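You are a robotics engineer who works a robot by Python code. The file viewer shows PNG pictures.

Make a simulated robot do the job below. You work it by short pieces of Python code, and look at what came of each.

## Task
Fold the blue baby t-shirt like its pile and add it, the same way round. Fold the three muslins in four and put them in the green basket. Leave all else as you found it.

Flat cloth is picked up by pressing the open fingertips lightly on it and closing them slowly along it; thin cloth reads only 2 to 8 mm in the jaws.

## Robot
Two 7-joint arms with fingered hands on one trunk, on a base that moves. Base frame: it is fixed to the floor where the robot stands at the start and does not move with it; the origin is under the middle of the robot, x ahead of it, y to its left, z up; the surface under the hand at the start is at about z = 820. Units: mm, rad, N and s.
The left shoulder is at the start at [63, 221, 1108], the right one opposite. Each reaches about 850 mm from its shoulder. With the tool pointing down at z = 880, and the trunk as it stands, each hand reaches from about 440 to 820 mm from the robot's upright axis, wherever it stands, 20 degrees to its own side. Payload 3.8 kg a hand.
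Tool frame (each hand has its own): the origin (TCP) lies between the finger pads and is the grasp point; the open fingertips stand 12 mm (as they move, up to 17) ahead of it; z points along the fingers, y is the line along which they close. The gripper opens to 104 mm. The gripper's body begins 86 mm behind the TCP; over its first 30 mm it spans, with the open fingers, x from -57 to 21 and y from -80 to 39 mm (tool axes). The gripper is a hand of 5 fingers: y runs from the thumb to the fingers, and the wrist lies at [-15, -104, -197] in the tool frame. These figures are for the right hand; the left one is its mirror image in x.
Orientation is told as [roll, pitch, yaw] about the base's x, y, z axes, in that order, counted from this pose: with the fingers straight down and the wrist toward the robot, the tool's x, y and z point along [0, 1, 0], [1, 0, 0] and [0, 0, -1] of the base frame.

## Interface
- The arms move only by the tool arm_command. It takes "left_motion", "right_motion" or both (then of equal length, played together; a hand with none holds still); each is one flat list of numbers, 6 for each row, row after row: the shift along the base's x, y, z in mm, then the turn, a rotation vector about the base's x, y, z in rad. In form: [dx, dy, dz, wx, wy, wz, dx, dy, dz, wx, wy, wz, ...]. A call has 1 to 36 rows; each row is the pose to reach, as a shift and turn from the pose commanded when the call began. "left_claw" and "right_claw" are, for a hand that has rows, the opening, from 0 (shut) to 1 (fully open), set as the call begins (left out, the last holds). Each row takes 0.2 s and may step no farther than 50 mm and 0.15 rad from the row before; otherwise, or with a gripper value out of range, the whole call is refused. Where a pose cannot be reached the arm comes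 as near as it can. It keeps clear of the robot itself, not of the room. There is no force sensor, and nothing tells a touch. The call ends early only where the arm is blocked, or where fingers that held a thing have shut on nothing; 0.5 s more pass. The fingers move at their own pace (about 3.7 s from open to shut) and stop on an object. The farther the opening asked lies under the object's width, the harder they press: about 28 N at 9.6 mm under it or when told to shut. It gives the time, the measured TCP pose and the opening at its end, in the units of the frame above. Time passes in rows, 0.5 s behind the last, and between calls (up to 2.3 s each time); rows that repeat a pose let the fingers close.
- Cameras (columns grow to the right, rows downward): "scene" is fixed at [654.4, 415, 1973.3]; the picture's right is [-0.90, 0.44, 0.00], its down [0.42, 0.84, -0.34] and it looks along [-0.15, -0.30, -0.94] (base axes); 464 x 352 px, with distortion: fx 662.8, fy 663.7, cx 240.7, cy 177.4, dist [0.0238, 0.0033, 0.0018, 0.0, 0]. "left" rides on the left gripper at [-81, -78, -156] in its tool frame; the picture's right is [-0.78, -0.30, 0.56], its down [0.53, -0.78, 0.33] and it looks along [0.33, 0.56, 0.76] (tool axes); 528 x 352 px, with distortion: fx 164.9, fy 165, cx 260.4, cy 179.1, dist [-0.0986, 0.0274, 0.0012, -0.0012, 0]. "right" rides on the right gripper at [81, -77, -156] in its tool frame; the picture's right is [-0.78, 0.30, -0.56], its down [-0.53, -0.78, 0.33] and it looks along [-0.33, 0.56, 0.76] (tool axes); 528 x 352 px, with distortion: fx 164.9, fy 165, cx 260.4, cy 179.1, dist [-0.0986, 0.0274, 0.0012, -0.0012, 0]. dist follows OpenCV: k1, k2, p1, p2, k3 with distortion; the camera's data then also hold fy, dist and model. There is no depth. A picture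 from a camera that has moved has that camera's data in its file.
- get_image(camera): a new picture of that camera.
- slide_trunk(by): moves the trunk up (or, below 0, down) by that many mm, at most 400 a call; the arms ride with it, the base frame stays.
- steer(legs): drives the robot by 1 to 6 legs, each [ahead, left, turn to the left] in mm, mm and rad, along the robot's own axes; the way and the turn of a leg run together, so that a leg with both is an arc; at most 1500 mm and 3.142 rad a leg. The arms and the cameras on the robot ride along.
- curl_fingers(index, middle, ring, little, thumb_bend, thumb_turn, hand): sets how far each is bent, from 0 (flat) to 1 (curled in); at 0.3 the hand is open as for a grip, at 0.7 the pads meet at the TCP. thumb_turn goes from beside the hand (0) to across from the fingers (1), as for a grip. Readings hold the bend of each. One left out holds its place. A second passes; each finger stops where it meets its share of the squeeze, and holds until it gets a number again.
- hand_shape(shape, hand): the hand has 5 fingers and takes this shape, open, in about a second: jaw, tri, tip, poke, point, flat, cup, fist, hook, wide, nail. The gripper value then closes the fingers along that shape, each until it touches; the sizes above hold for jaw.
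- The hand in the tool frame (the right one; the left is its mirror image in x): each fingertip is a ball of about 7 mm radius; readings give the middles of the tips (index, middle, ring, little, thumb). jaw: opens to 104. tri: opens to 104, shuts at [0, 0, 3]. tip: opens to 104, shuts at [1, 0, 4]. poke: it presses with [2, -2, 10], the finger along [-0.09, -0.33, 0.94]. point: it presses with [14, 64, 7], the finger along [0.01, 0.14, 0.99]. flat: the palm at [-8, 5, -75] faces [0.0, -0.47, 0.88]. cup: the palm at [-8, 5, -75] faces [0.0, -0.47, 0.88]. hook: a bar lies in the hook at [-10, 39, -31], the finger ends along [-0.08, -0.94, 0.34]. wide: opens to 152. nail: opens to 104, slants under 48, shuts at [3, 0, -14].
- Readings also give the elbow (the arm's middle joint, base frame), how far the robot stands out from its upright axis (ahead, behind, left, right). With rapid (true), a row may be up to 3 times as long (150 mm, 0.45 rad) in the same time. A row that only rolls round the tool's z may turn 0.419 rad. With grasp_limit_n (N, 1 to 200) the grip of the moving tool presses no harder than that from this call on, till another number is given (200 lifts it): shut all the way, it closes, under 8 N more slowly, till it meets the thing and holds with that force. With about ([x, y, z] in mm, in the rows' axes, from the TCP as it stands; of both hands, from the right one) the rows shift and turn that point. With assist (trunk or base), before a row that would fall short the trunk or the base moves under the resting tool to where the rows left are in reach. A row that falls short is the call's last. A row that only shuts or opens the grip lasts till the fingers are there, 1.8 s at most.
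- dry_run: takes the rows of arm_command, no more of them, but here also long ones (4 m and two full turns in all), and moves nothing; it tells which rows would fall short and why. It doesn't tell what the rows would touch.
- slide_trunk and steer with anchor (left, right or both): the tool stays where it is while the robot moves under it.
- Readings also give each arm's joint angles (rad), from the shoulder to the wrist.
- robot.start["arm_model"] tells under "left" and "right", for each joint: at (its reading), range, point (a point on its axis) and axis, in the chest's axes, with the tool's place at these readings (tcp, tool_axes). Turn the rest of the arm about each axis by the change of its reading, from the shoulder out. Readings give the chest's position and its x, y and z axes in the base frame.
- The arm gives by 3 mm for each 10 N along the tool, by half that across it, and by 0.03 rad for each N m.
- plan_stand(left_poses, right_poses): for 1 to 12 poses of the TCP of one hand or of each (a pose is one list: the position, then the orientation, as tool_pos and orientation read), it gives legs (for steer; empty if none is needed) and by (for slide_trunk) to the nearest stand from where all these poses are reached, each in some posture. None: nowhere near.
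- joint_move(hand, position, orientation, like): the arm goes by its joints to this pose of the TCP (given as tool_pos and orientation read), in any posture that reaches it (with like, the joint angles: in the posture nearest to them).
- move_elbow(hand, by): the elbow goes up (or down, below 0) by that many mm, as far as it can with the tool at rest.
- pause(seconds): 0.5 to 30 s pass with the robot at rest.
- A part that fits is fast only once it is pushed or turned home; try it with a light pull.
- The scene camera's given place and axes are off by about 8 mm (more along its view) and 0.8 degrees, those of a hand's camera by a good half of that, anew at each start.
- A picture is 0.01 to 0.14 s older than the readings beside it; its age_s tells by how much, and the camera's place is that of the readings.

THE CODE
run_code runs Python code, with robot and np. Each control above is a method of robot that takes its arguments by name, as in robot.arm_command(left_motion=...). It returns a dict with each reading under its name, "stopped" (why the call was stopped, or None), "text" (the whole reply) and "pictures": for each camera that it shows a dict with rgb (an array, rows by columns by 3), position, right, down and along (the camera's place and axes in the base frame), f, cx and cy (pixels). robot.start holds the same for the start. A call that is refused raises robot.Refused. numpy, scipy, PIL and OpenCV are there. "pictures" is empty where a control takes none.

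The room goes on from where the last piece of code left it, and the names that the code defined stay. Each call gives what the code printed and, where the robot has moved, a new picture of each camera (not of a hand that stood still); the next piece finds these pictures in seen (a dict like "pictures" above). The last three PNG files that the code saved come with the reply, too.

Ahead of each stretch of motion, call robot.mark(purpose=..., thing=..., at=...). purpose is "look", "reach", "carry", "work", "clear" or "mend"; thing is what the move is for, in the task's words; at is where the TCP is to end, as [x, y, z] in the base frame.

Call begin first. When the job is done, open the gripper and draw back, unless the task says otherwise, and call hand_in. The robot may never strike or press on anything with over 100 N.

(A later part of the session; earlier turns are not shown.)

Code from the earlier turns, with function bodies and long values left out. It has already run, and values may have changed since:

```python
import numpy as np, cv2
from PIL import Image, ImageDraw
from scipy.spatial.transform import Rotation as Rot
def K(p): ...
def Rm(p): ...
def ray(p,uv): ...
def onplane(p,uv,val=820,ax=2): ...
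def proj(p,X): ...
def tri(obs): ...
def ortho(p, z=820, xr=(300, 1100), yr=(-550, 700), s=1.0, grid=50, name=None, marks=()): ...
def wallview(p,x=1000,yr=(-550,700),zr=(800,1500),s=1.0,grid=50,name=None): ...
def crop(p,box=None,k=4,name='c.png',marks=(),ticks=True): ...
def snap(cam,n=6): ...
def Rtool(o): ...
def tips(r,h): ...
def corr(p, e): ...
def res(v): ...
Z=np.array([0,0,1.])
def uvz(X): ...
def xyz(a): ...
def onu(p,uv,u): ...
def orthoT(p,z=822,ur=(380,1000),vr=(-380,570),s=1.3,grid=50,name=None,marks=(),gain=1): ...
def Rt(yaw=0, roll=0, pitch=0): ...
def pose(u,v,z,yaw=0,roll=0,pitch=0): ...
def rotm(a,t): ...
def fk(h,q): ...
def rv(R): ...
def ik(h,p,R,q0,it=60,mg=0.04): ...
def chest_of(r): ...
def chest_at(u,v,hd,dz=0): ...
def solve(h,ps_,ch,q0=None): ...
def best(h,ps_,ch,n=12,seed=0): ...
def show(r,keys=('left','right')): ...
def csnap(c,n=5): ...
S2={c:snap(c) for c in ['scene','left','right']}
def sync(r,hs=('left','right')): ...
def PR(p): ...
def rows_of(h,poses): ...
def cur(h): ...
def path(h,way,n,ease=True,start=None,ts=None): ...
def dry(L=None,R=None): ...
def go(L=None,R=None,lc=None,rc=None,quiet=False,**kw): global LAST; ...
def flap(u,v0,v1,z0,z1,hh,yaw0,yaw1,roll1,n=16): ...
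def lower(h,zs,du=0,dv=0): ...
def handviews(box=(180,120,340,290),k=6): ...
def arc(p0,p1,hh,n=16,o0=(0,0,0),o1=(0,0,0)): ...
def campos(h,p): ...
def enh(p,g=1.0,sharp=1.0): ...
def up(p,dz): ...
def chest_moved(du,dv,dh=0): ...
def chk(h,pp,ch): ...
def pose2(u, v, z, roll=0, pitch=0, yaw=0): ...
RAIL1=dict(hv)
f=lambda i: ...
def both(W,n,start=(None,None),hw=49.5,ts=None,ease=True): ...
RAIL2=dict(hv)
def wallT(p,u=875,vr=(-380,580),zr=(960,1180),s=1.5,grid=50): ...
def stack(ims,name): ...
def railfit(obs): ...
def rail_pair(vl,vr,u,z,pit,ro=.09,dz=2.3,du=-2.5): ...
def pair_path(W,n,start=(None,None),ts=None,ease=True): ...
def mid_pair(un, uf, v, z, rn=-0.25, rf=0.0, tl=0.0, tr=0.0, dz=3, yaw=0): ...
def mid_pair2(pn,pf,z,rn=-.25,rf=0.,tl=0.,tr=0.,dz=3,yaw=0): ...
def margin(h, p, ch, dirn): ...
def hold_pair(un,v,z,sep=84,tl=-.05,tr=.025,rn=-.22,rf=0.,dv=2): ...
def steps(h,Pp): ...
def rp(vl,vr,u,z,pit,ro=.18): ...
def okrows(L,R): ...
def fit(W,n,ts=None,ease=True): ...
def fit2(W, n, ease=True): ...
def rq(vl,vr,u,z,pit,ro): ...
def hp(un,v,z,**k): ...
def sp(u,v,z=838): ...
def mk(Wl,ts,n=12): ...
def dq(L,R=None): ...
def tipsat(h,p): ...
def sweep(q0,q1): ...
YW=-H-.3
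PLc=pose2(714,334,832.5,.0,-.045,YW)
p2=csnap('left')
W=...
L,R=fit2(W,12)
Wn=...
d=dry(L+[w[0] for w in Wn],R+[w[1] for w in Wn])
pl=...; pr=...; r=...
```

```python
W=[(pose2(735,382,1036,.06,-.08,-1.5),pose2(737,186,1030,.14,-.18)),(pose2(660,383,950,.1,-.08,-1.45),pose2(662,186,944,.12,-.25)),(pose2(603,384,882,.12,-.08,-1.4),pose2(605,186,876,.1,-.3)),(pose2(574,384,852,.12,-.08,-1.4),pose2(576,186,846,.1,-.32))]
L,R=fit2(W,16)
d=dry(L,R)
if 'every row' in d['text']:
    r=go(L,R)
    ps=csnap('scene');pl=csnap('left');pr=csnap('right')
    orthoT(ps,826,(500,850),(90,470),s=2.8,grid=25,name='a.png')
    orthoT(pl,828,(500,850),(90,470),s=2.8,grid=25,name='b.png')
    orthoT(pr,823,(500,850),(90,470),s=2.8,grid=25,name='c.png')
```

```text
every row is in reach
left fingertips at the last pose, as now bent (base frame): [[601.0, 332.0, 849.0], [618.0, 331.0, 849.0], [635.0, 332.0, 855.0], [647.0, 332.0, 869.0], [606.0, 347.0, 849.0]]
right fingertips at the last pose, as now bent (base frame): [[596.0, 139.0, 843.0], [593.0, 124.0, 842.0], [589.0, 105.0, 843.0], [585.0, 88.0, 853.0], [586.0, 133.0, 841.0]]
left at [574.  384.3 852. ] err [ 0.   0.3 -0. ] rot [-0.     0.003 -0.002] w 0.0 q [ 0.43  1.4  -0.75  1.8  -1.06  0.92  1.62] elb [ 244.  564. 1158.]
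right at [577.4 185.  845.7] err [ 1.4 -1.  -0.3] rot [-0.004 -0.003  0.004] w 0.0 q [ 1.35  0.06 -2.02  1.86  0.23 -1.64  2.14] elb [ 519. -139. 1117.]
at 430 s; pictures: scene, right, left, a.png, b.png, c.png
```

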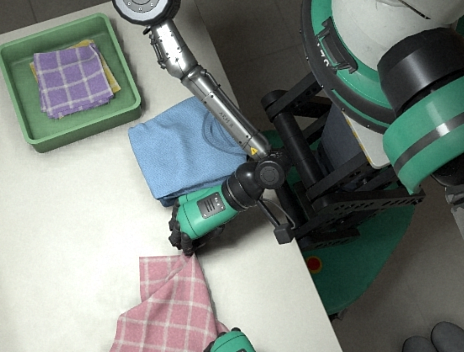

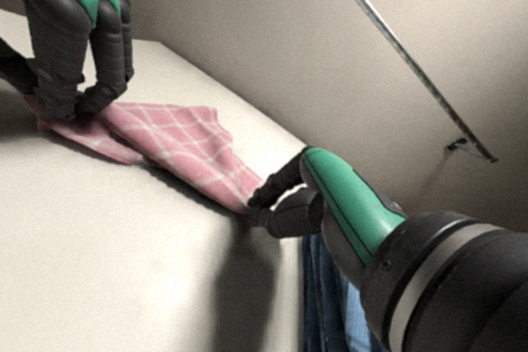

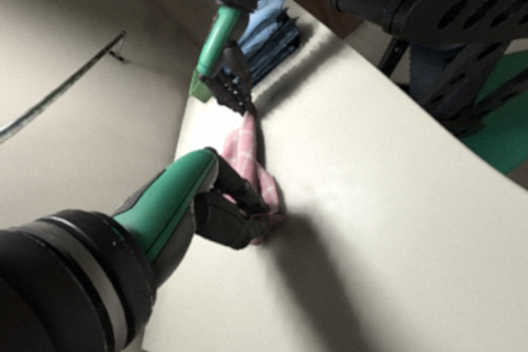

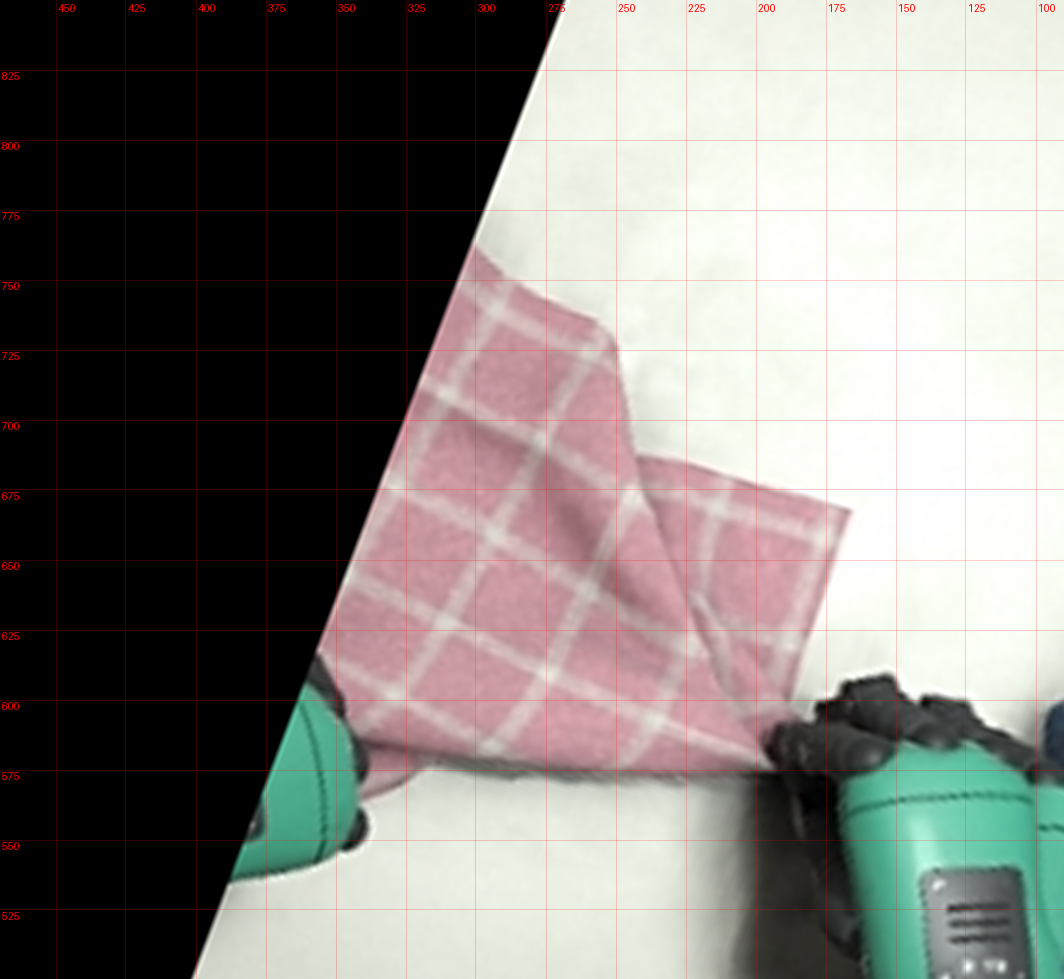

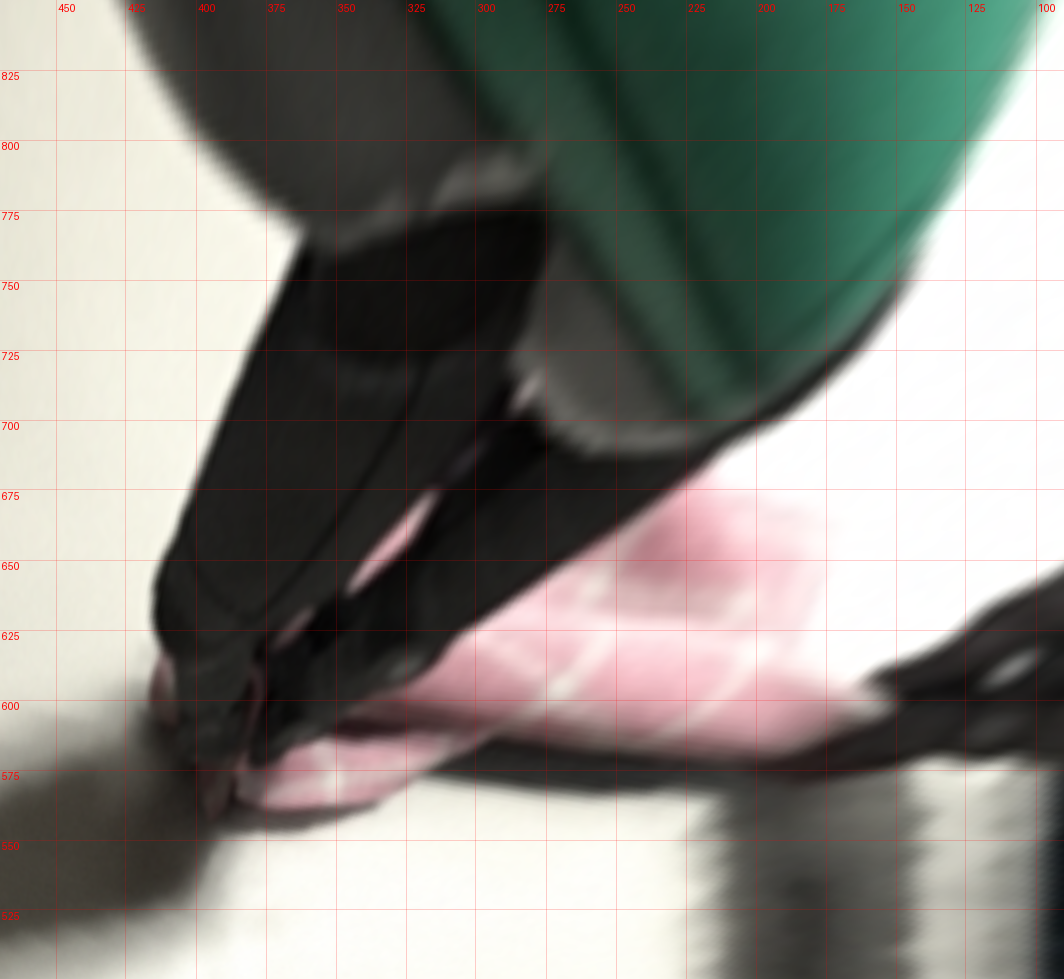

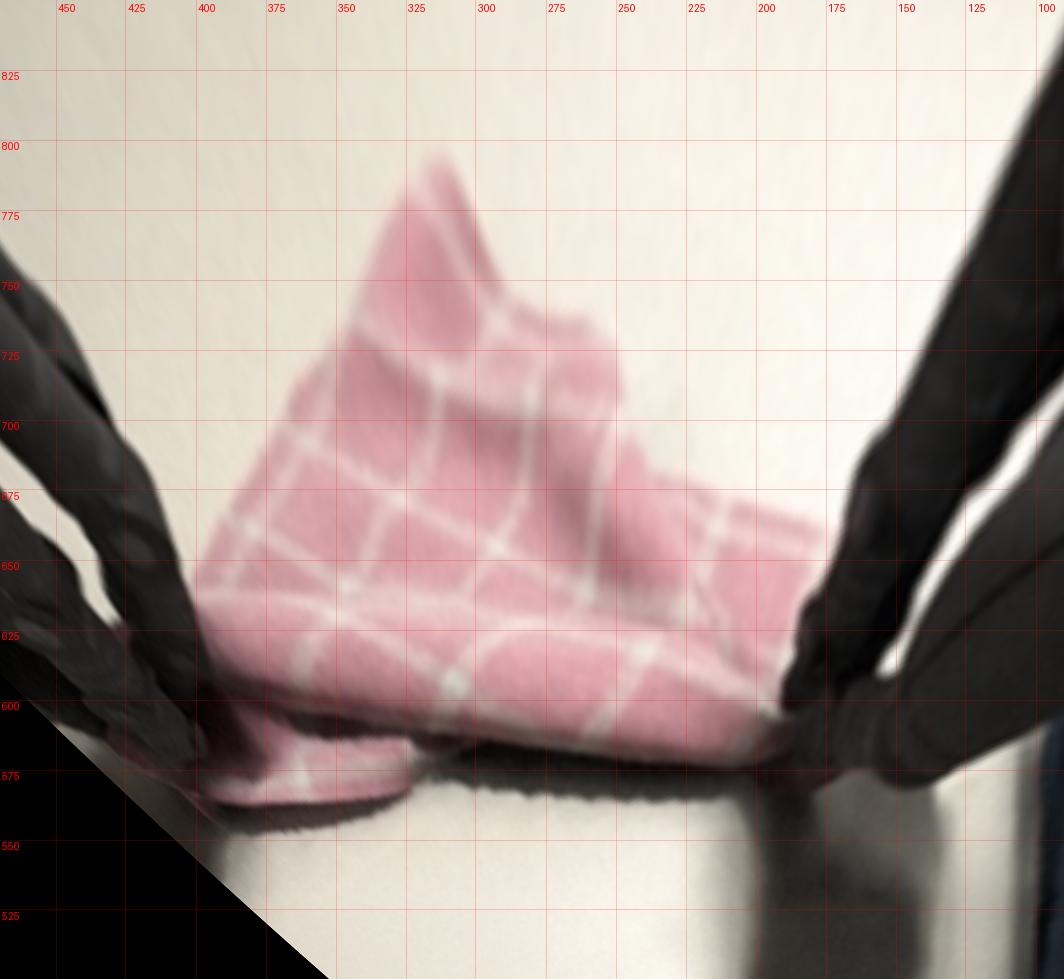

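```python
import inspect
print(cur('left'),cur('right'))
```

```text
[np.float64(606.850729944195), np.float64(329.6425208710152), np.float64(852.0000000000001), np.float64(0.12), np.float64(-0.07999999999999963), np.float64(-1.4920000000000004)] [np.float64(590.6519577437984), np.float64(132.29612546638745), np.float64(846.0000000000001), np.float64(0.09999999999999998), np.float64(-0.3200000000000003), np.float64(-0.092)]
at 430 s; pictures: none, as the robot has not moved
```

```python
ps=csnap('scene');pr=csnap('right');pl=csnap('left')
orthoT(ps,823,(480,900),(80,520),2.2,50,'a.png',gain=1.3)
orthoT(pr,823,(480,900),(80,520),2.2,50,'b.png',gain=1.3)
q=dict(pl);Image.fromarray(pl['rgb']).resize((1056,704),Image.BICUBIC).save('c.png')
```

```text
at 430 s; pictures: a.png, b.png, c.png
```

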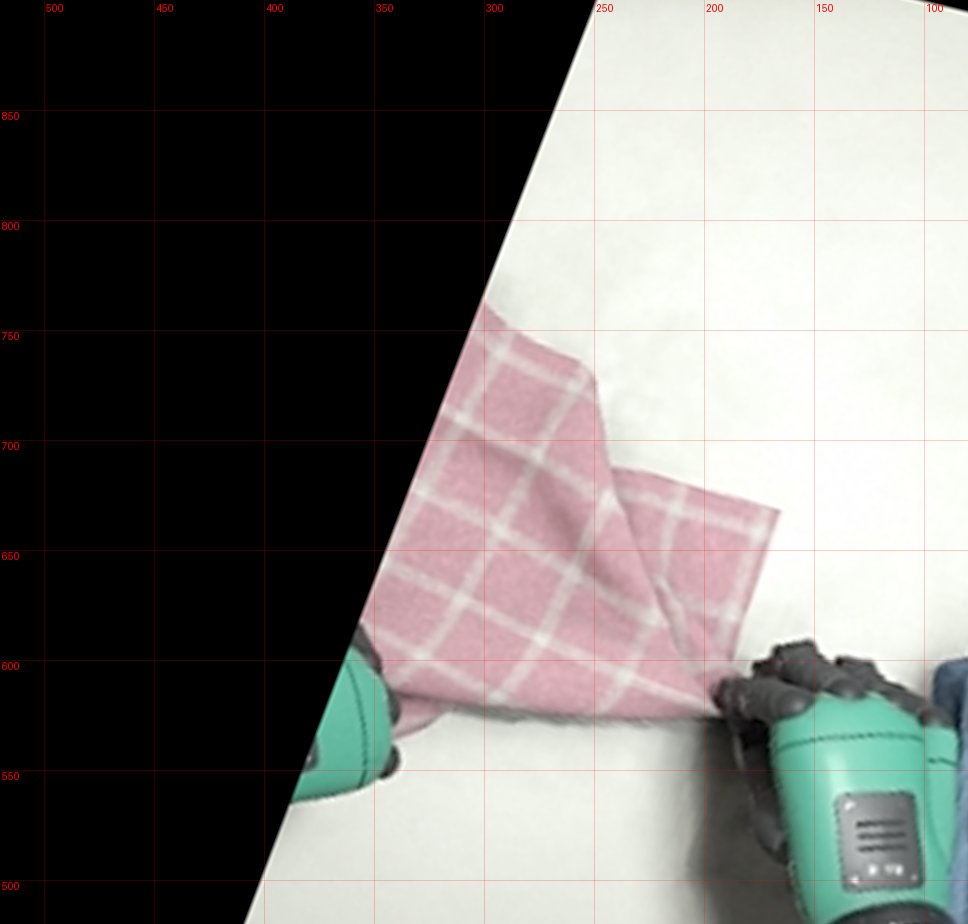

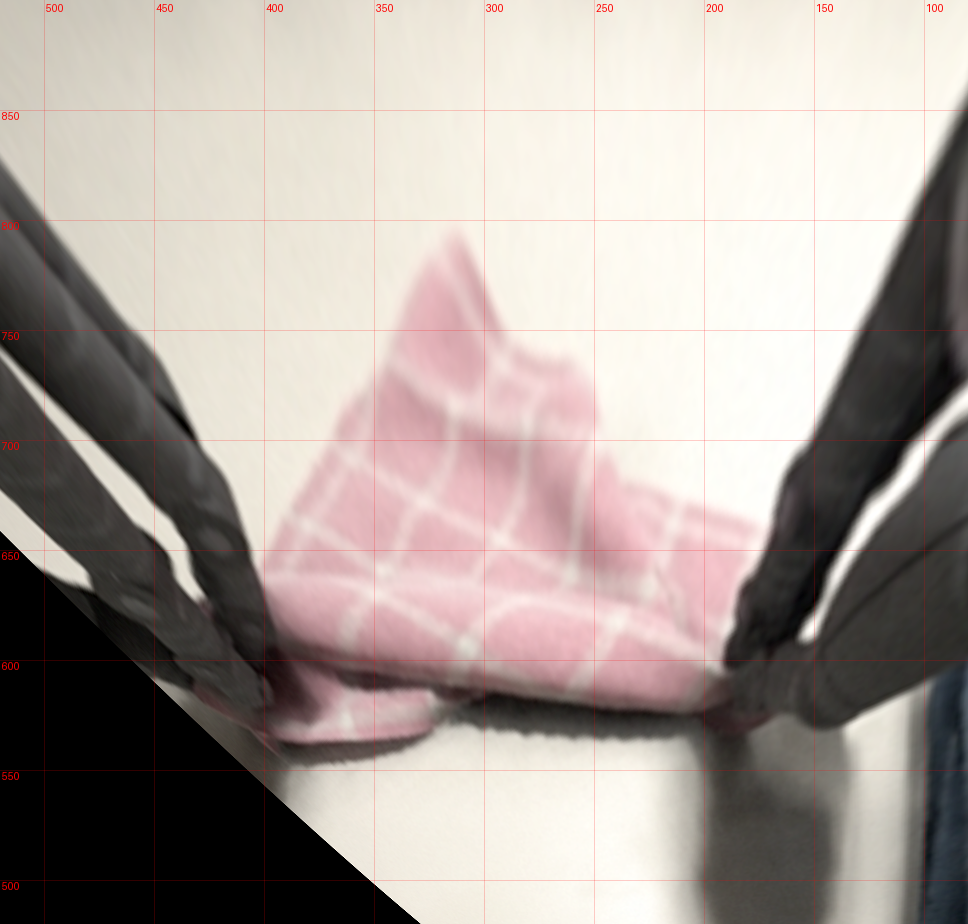

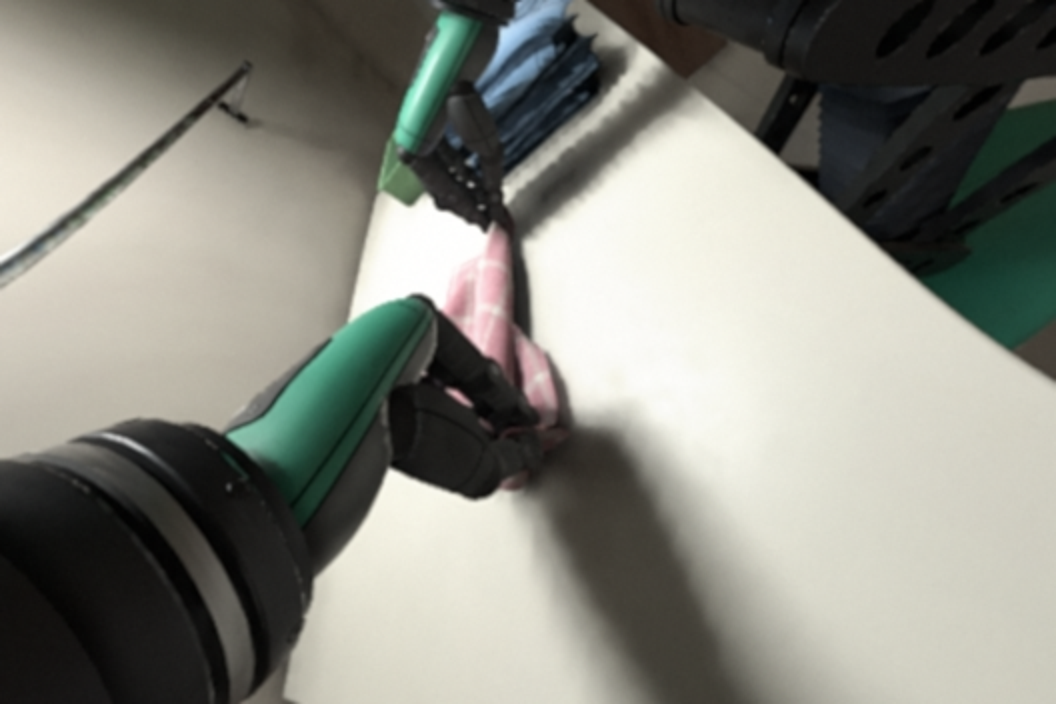

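```python
L1=path('left',[pose2(556,398,843,.12,-.08,-1.4)],4)
L2=path('left',[pose2(553,401,846,.12,-.08,-1.4),pose2(556,404,872,.1,-.08,-1.3),pose2(590,385,905,.04,-.06,-.85),pose2(628,356,895,0,-.045,-.42)],14,start=L1[-1],ts=[.25,.45,.72,1])
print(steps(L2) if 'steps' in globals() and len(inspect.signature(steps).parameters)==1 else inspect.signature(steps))
print(dq(L1+L2))
```

```text
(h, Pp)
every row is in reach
at 430 s; pictures: scene
```

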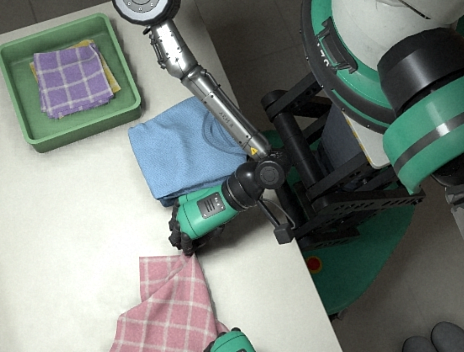

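```python
print(steps('left',L1+L2))
robot.mark(purpose='mend',thing='pink muslin',at=list(map(float,L2[-1][:3])))
r=go(L1)
L2=path('left',[pose2(553,401,846,.12,-.08,-1.4),pose2(556,404,872,.1,-.08,-1.3),pose2(590,385,905,.04,-.06,-.85),pose2(628,356,895,0,-.045,-.42)],16,ts=[.25,.45,.72,1])
print(steps('left',L2))
r=go(L2,lc=.45)
ps=csnap('scene');pr=csnap('right');pl=csnap('left')
orthoT(ps,823,(480,900),(80,520),2.2,50,'a.png',gain=1.3)
orthoT(pr,823,(480,900),(80,520),2.2,50,'b.png',gain=1.3)
orthoT(pl,823,(480,900),(80,520),2.2,50,'c.png',gain=1.3)
```

```text
(np.float64(20.0), 0.175)
left at [555.7 398.1 843.3] err [-0.3  0.1  0.3] rot [-0.002  0.003 -0.   ] w 0.0 q [ 0.37  1.47 -0.76  1.81 -0.97  0.87  1.52] elb [ 235.  568. 1174.]
(np.float64(17.6), 0.156)
Traceback (most recent call last):
  File "code158", line 6, in <module>
    r=go(L2,lc=.45)
  File "code14", line 44, in go
    r=robot.arm_command(**kw); LAST=r
Refused: row 10 steps farther than a row can; nothing moved
at 431 s; pictures: scene, left
```

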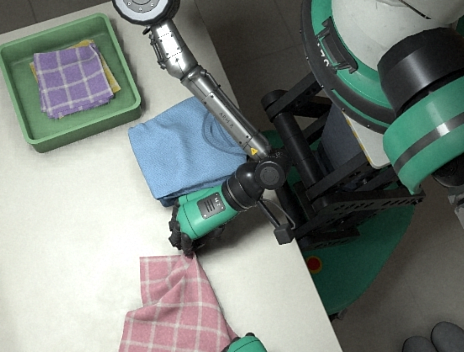

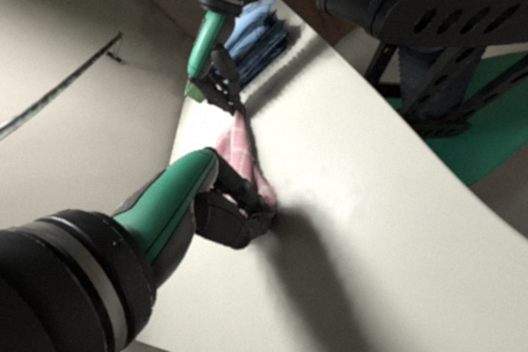

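```python
L2=path('left',[pose2(553,401,846,.12,-.08,-1.4),pose2(556,404,872,.1,-.08,-1.3),pose2(590,385,905,.04,-.06,-.85),pose2(628,356,895,0,-.045,-.42)],18,ts=[.23,.42,.71,1])
print(steps('left',L2))
r=go(L2,lc=.45)
ps=csnap('scene');pr=csnap('right');pl=csnap('left')
orthoT(ps,823,(480,900),(80,520),2.2,50,'a.png',gain=1.3)
orthoT(pr,823,(480,900),(80,520),2.2,50,'b.png',gain=1.3)
orthoT(pl,823,(480,900),(80,520),2.2,50,'c.png',gain=1.3)
```

```text
(np.float64(14.9), 0.129)
left at [627.8 356.4 894.4] err [-0.2  0.4 -0.6] rot [-0.005  0.006  0.007] w 45.9 q [-0.    0.79  0.04  2.08 -2.21  1.19  3.01] elb [ 218.  486. 1009.]
at 436 s; pictures: scene, left, a.png, b.png, c.png
```

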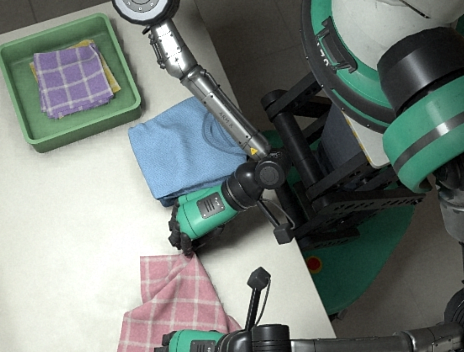

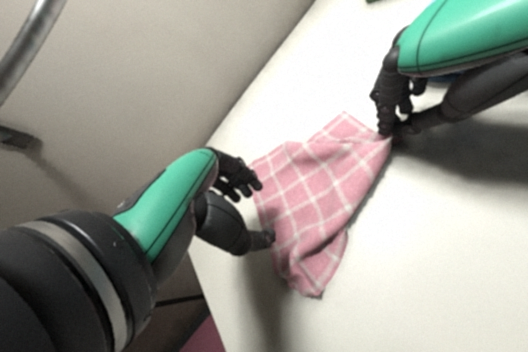

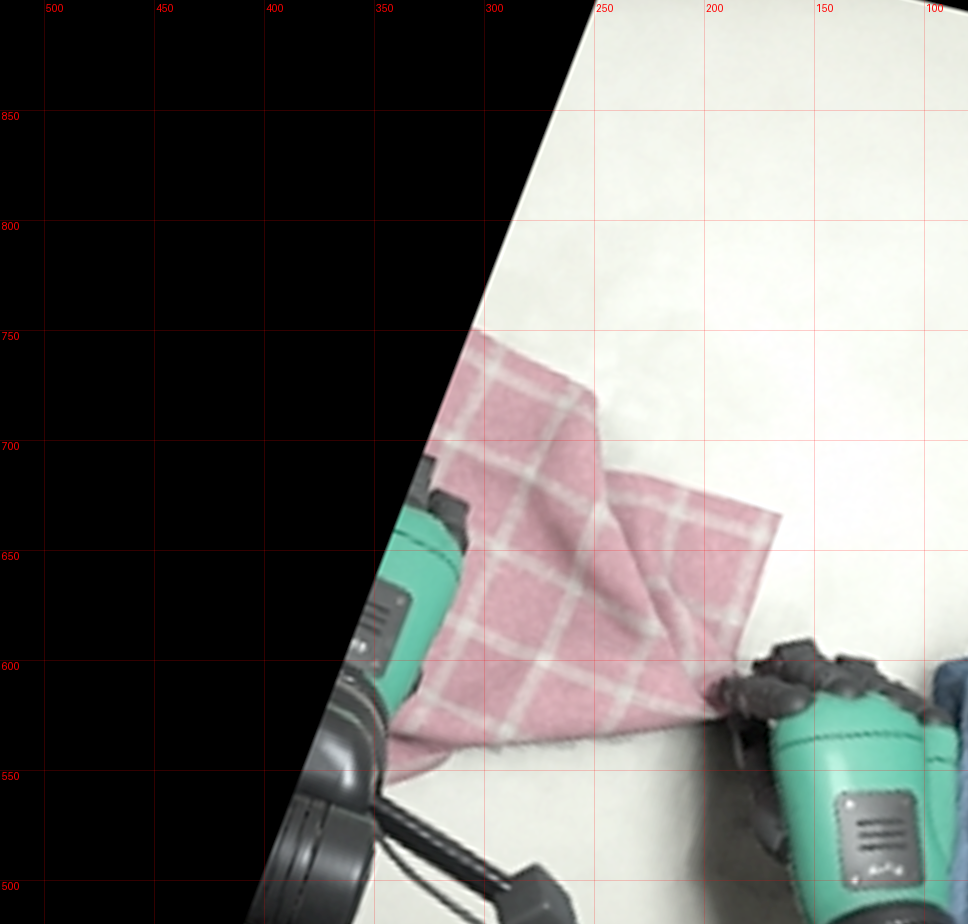

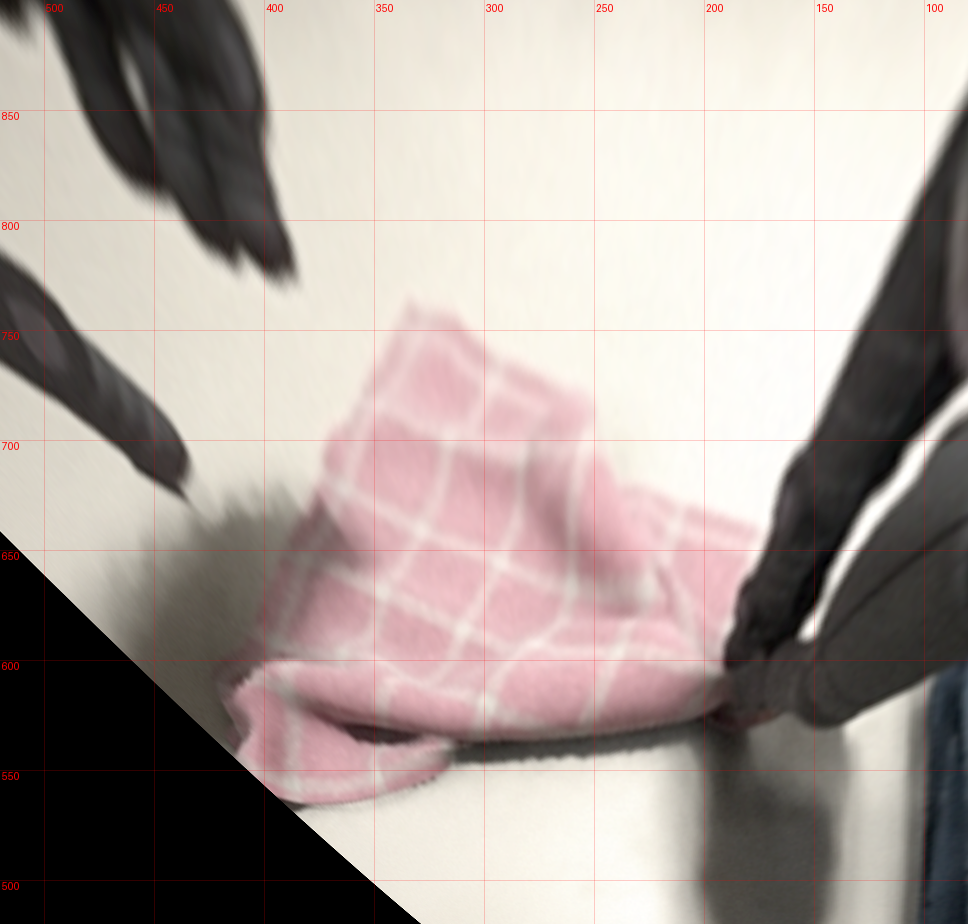

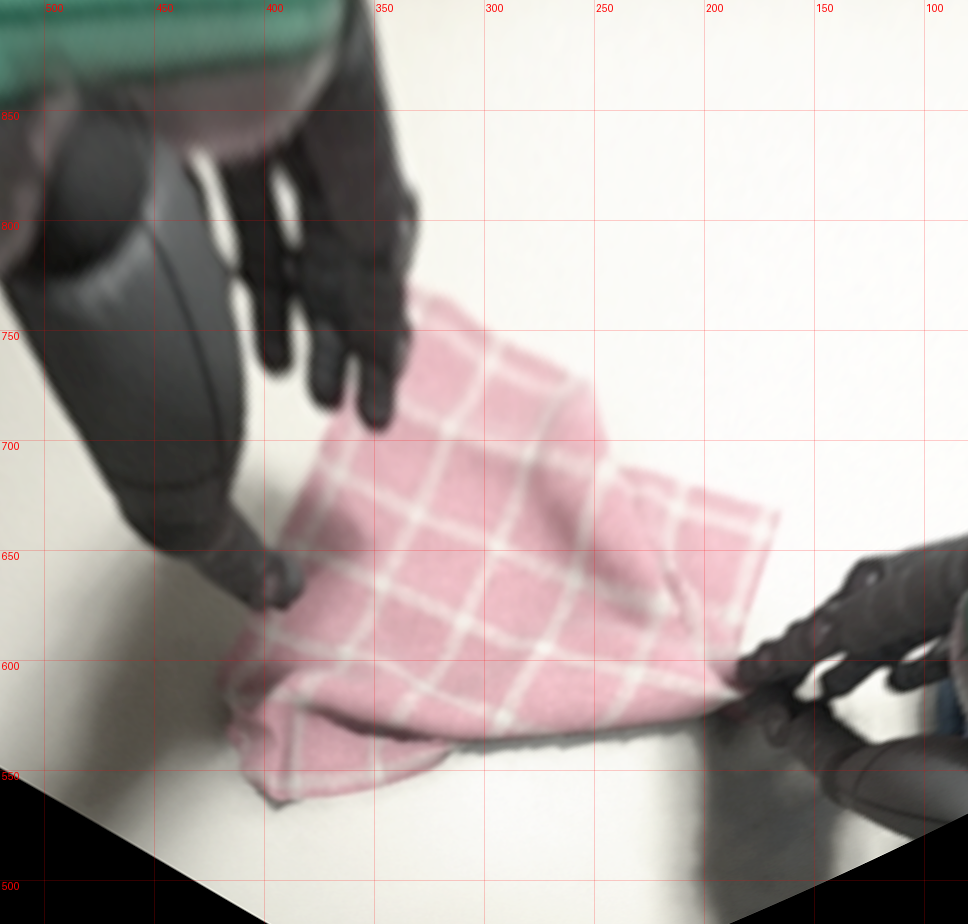

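```python
import os,glob
def find(o,name,d=0):
    if isinstance(o,dict):
        if 'rgb' in o: return [name]
        if d<3: return sum([find(v,name+'['+repr(k)+']',d+1) for k,v in o.items()],[])
    if isinstance(o,(list,tuple)) and d<2 and len(o)<20: return sum([find(v,name+'[%d]'%k,d+1) for k,v in enumerate(o)],[])
    return []
names=sum([find(v,k) for k,v in list(globals().items()) if not k.startswith('_')],[])
print(names)
print(glob.glob('*.png'))
ims=[]
for n in names:
    p=eval(n);im=Image.fromarray(p['rgb']).resize((264,176));ImageDraw.Draw(im).text((2,2),n,fill=(255,0,0));ims.append(im)
Wd=6;M=Image.new('RGB',(264*Wd,176*((len(ims)+Wd-1)//Wd)))
for i,im in enumerate(ims):M.paste(im,(264*(i%Wd),176*(i//Wd)))
M.save('a.png')
```

```text
["seen['scene']", "seen['right']", "seen['left']", "S0['scene']", "S0['left']", "S0['right']", "C0['scene']", "C0['left']", "C0['right']", "o['left']", "o['right']", 'ps', 'q', "S1['left']", "S1['right']", "S2['scene']", "S2['left']", "S2['right']", "S3['scene']", "S3['left']", "S3['right']", "hv['left']", "hv['right']", 'sc', "hv2['left']", "hv2['right']", "hv2['scene']", "hv3['left']", "hv3['right']", "hv3['scene']", "RAIL1['left']", "RAIL1['right']", "RAIL2['left']", "RAIL2['right']", "RAIL2['scene']", "C2['left']", "C2['right']", 'oL[0][0]', 'oL[1][0]', 'oR[0][0]', 'oR[1][0]', 'oR[2][0]', 'oR[3][0]', 'pl', 'pr', 'p0', 'PLp', 'PRp', 'l[0][0]', 'l[1][0]', 'p1', 'p2']
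['s_left.png', 'o_scene.png', 'a.png', 'o_left.png', 'c.png', 's_scene.png', 'o_right.png', 's_right.png', 'b.png']
at 436 s; pictures: a.png
```

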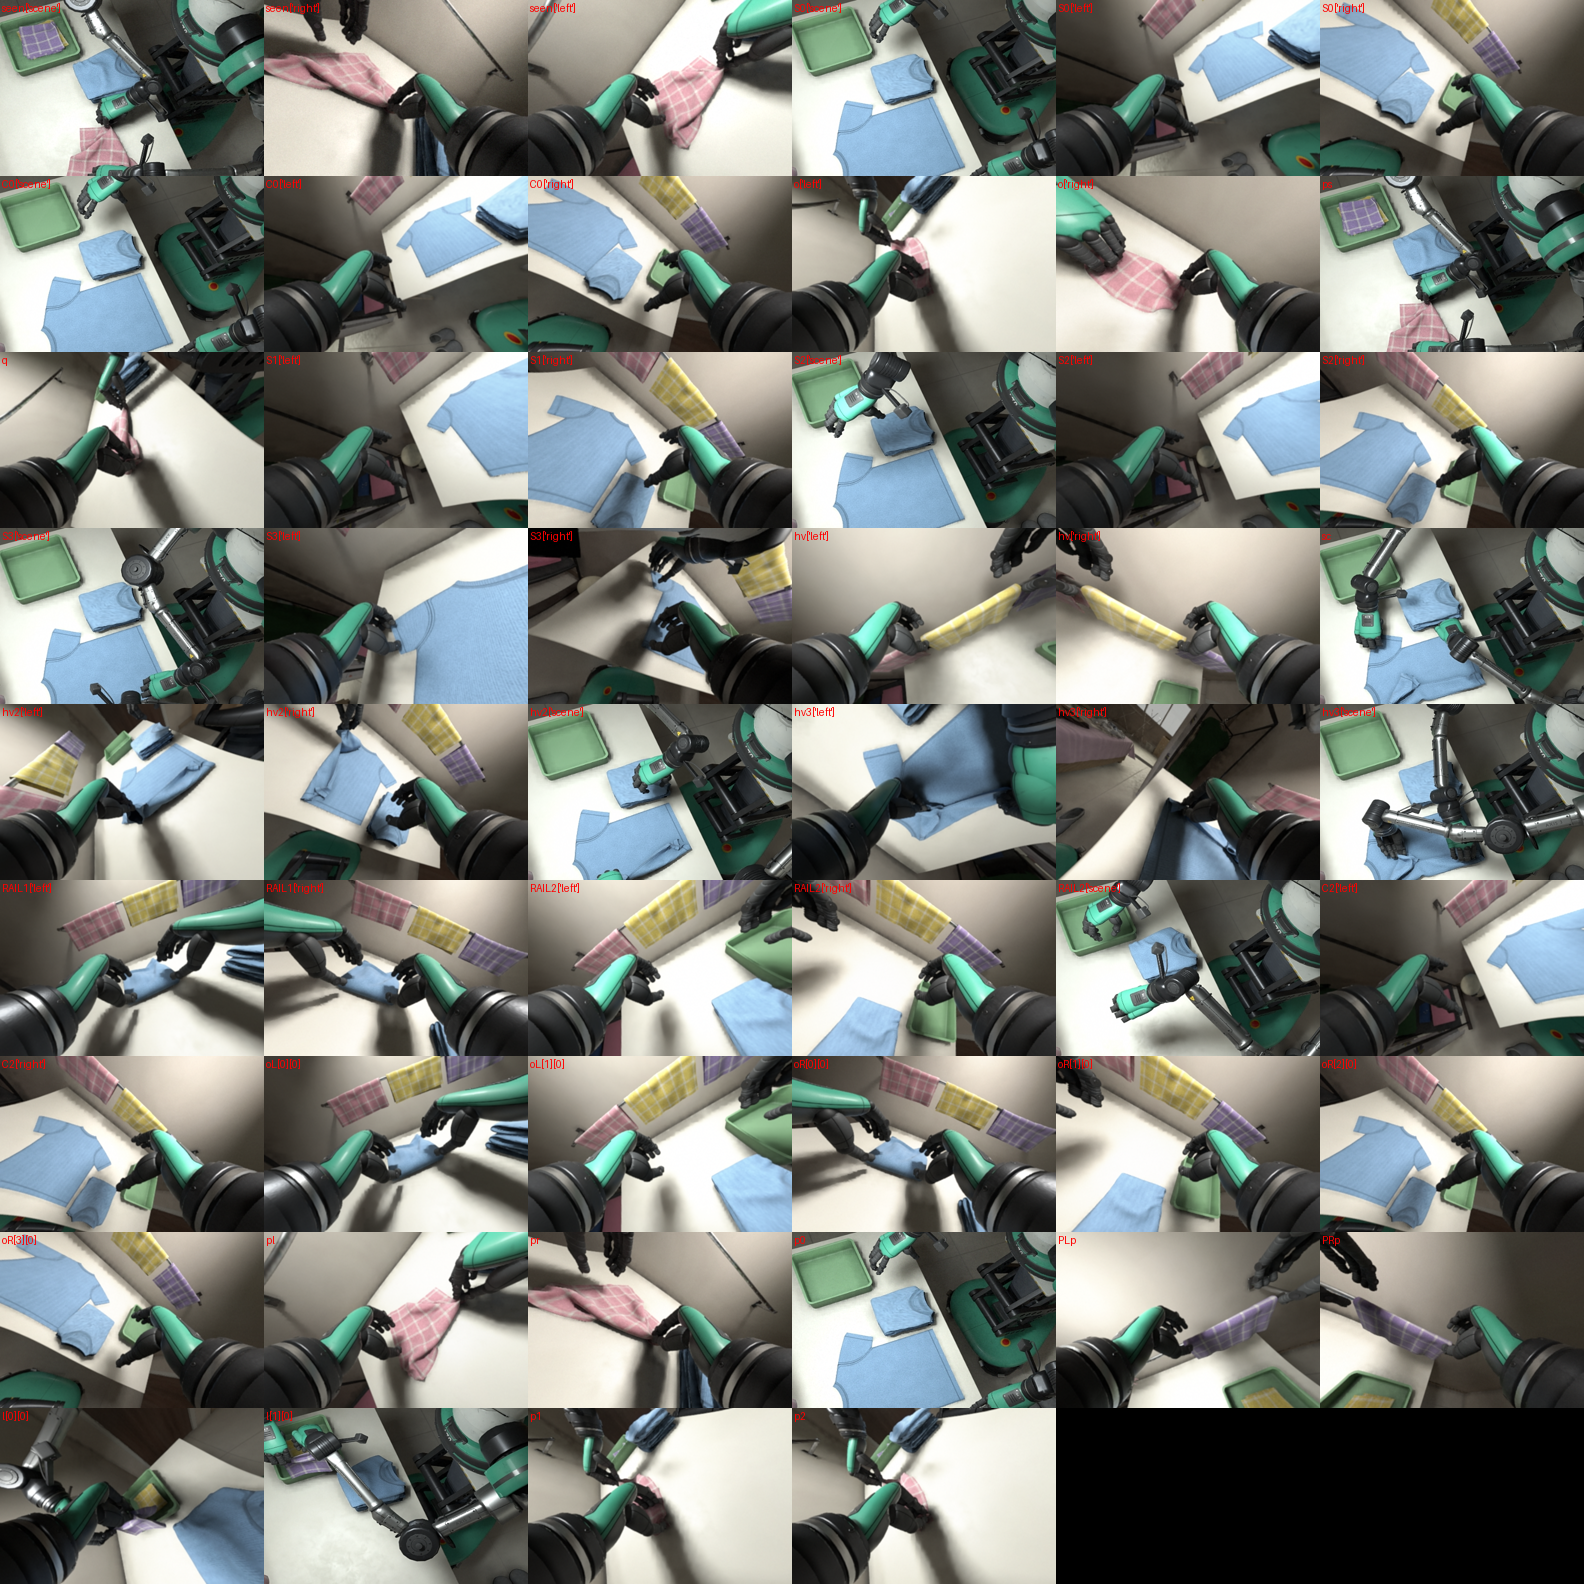

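```python
def orthoV(p,u=870,vr=(150,520),zr=(950,1160),s=2):
    W=int((vr[1]-vr[0])*s);Hh=int((zr[1]-zr[0])*s)
    vv,zz=np.meshgrid(vr[1]-(np.arange(W)+.5)/s,zr[1]-(np.arange(Hh)+.5)/s)
    uv=proj(p,xyz(np.c_[np.full(vv.size,u),vv.ravel(),zz.ravel()]))
    uv=np.nan_to_num(uv,nan=-99).astype(np.float32).reshape(Hh,W,2)
    a=cv2.remap(p['rgb'],uv[...,0],uv[...,1],cv2.INTER_CUBIC);a=(255*(a/255.)**.7).astype(np.uint8)
    im=Image.fromarray(a);d=ImageDraw.Draw(im,'RGBA')
    for y in range(vr[0],vr[1],50):
        x=(vr[1]-y)*s;d.line([(x,0),(x,Hh)],fill=(255,0,0,50));d.text((x+2,2),str(y),fill=(255,0,0,255))
    for z in range(zr[0],zr[1],50):
        y=(zr[1]-z)*s;d.line([(0,y),(W,y)],fill=(255,0,0,50));d.text((2,y),str(z),fill=(255,0,0,255))
    return im
M=Image.new('RGB',(1480,840))
for i,p in enumerate([RAIL1['left'],RAIL1['right'],RAIL2['left'],S2['left']]): M.paste(orthoV(p),(740*(i%2),420*(i//2)))
M.save('a.png')
orthoT(pl,825,(500,800),(150,450),3.4,25,'b.png',gain=.8)
crop(pl,(230,90,420,310),5,'c.png')
```

```text
at 436 s; pictures: a.png, b.png, c.png
```

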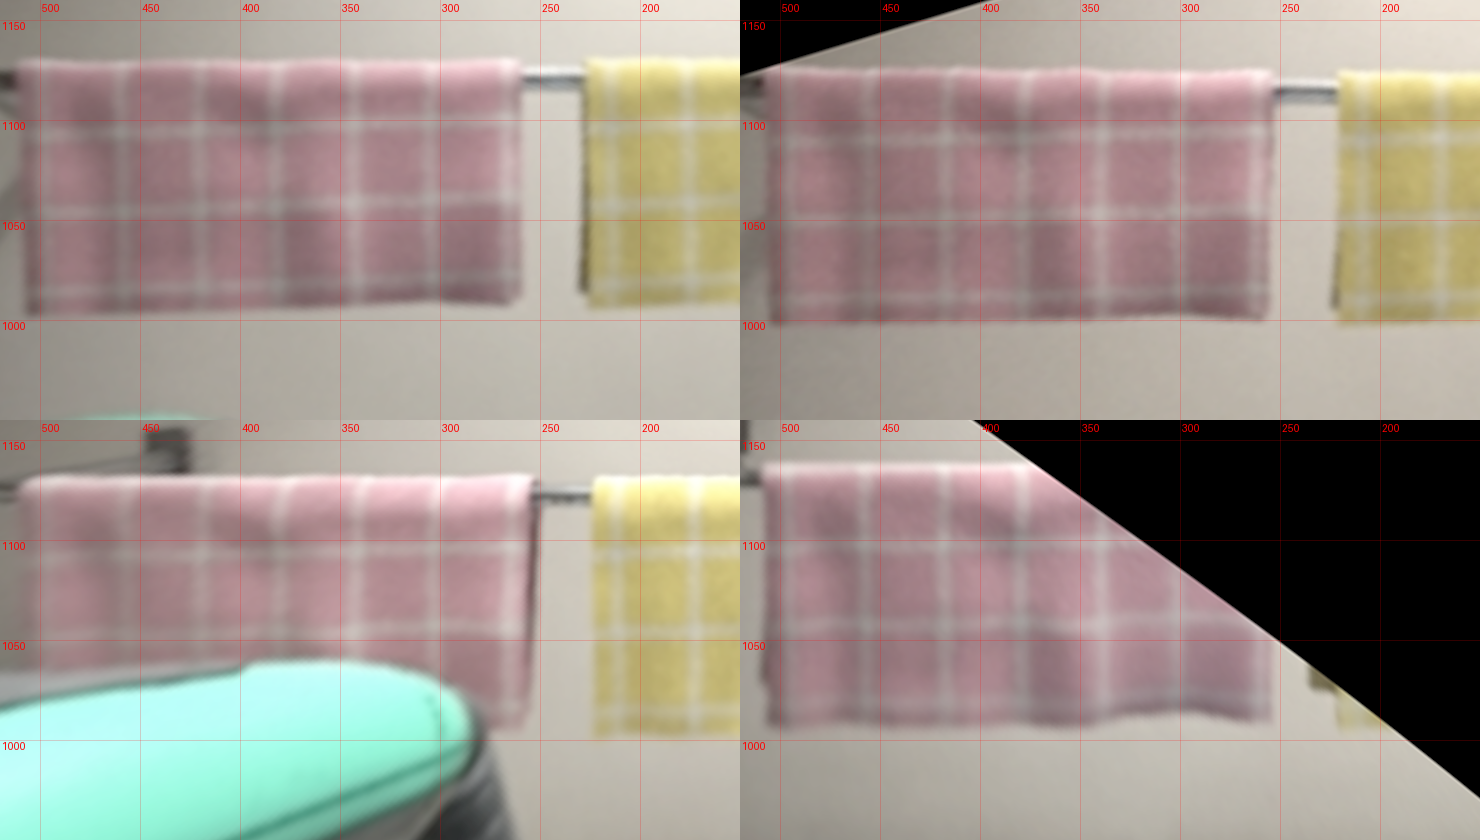

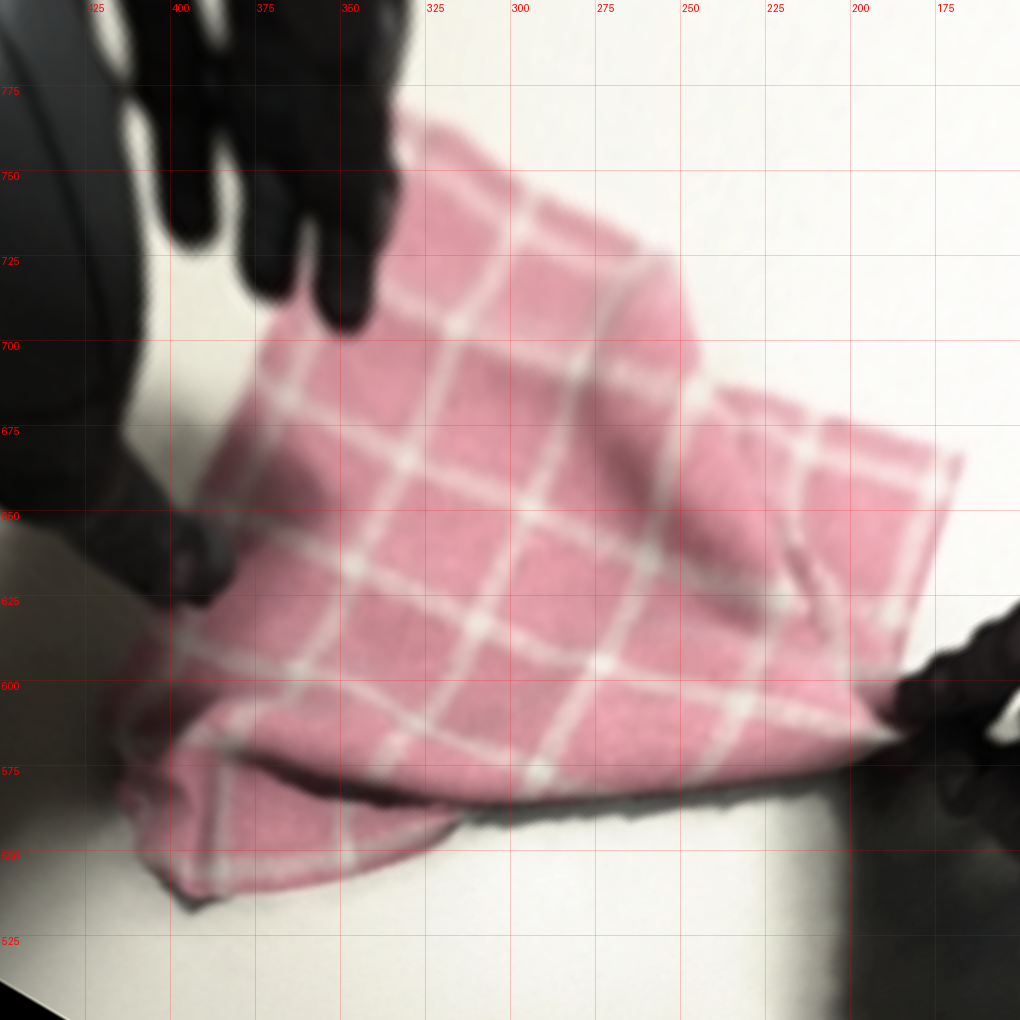

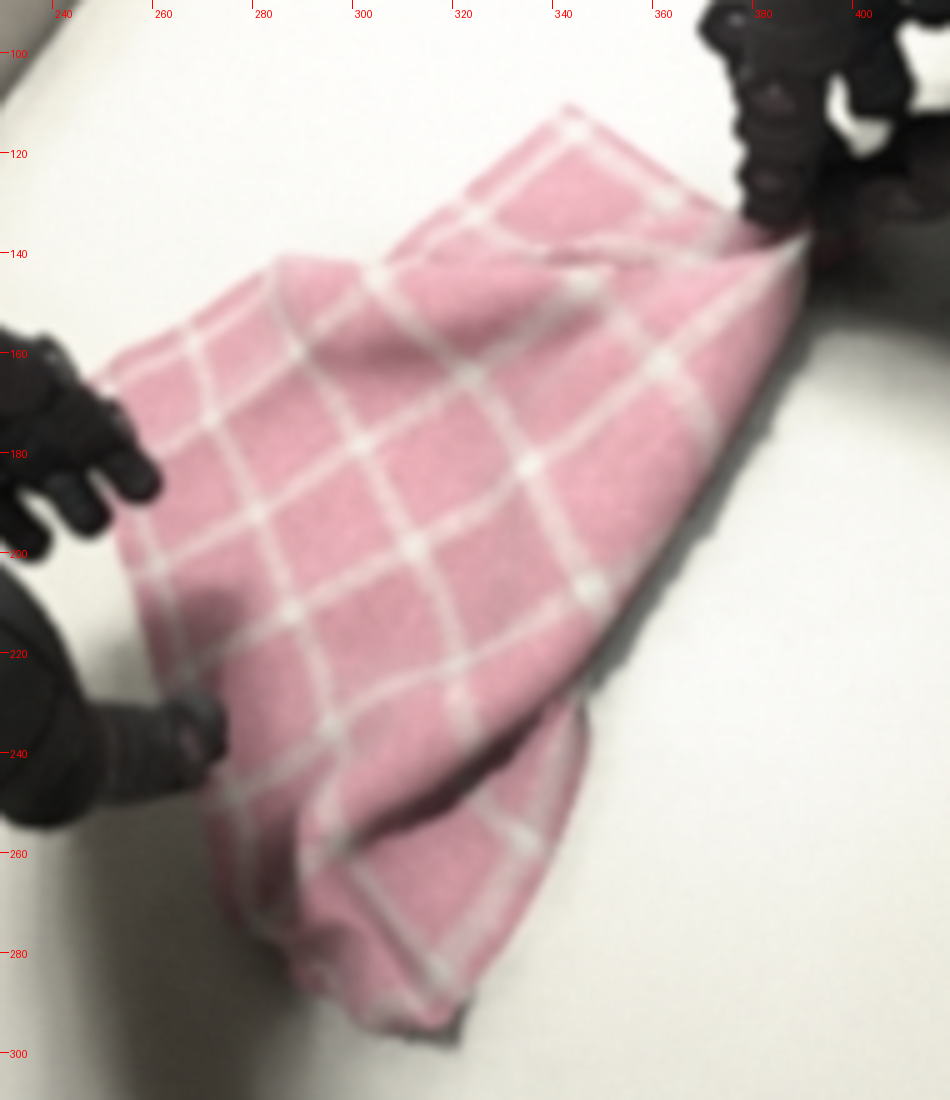

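```python
print([j['range'] for j in robot.start['arm_model']['left']['joints']] if 'joints' in robot.start['arm_model']['left'] else robot.start['arm_model']['left'])
B=pose2(645,370,833,0,-.045,-.45)
def rpy(vl,vr,u,z,pit,ro=.09,yl=0.):
    a,b=rp(vl,vr,u,z,pit,ro)
    R=Rot.from_rotvec(yl*Z)*Rot.from_euler('xyz',a[3:])
    return list(a[:3])+list(R.as_euler('xyz')),b
for yl in (0,-.1,-.2):
    W=[(B,cur('right')),rpy(406,200,715,985,-.3,yl=yl),rpy(406,200,702,943,-.32,yl=yl),rpy(406,200,650,915,-.37,yl=yl),rpy(406,200,602,872,-.43,yl=yl),rpy(406,200,564,842,-.47,yl=yl),rpy(406,200,530,868,-.47,yl=yl)]
    print(yl,dq([w[0] for w in W],[w[1] for w in W]))
```

```text
{'at': [0.3283, 1.16152, 0.46513, 2.12843, 1.23342, -1.68634, 0.34383], 'range': [[-1.15192, 2.96706], [-0.40143, 2.56563], [-2.56563, 2.56563], [0.03491, 2.51327], [-2.86234, 2.86234], [-2.00713, 2.00713], [-3.00197, 3.00197]], 'point': [[39.7, 152.0, 0.2], [39.7, 221.0, 0.2], [50.9, 301.4, -32.8], [98.3, 494.2, -89.7], [169.0, 485.0, -7.2], [288.8, 410.5, 165.5], [329.7, 410.0, 128.8]], 'axis': [[0.0, -1.0, -0.0001], [0.9465, 0.0, 0.3227], [-0.1284, -0.9174, 0.3766], [0.6892, -0.3556, -0.6313], [-0.5371, 0.334, -0.7745], [-0.2308, -0.9414, -0.246], [-0.744, 0.0078, 0.6682]], 'slides': [False, False, False, False, False, False, False], 'tcp': [429.1, 393.8, -7.9], 'tool_axes': [[0.0058, 1.0, -0.0052], [0.9814, -0.0047, 0.1921], [0.1921, -0.0062, -0.9814]]}
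0 every row is in reach
-0.1 every row is in reach
-0.2 every row is in reach
at 436 s; pictures: scene
```

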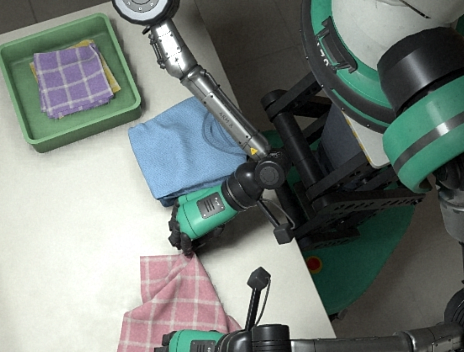

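```python
B=pose2(645,370,833.5,0,-.045,-.46)
L=path('left',[pose2(642,368,858,0,-.045,-.455),B],9,ts=[.55,1])
print(steps('left',L),dq(L))
robot.mark(purpose='mend',thing='pink muslin',at=list(map(float,B[:3])))
r=go(L)
print(uvz(tips(r,'left')).round(1))
pr=csnap('right');pl=csnap('left')
crop(pl,(200,110,400,310),5,'a.png')
orthoT(pl,825,(500,800),(200,500),3.0,25,'b.png',gain=1)
orthoT(pr,823,(500,800),(200,500),3.0,25,'c.png',gain=1)
```

```text
(np.float64(10.0), 0.009) every row is in reach
left at [644.7 369.6 837.8] err [-0.3 -0.4  4.3] rot [ 0.002 -0.     0.002] w 46.6 q [ 0.03  0.68 -0.    1.89 -2.23  1.11  2.8 ] elb [226. 463. 988.]
[[669.9 350.2 835.5]
 [677.3 365.1 834.7]
 [684.8 380.8 839. ]
 [692.5 392.4 851.3]
 [616.3 383.8 834. ]]
at 438 s; pictures: scene, left, a.png, b.png, c.png
```

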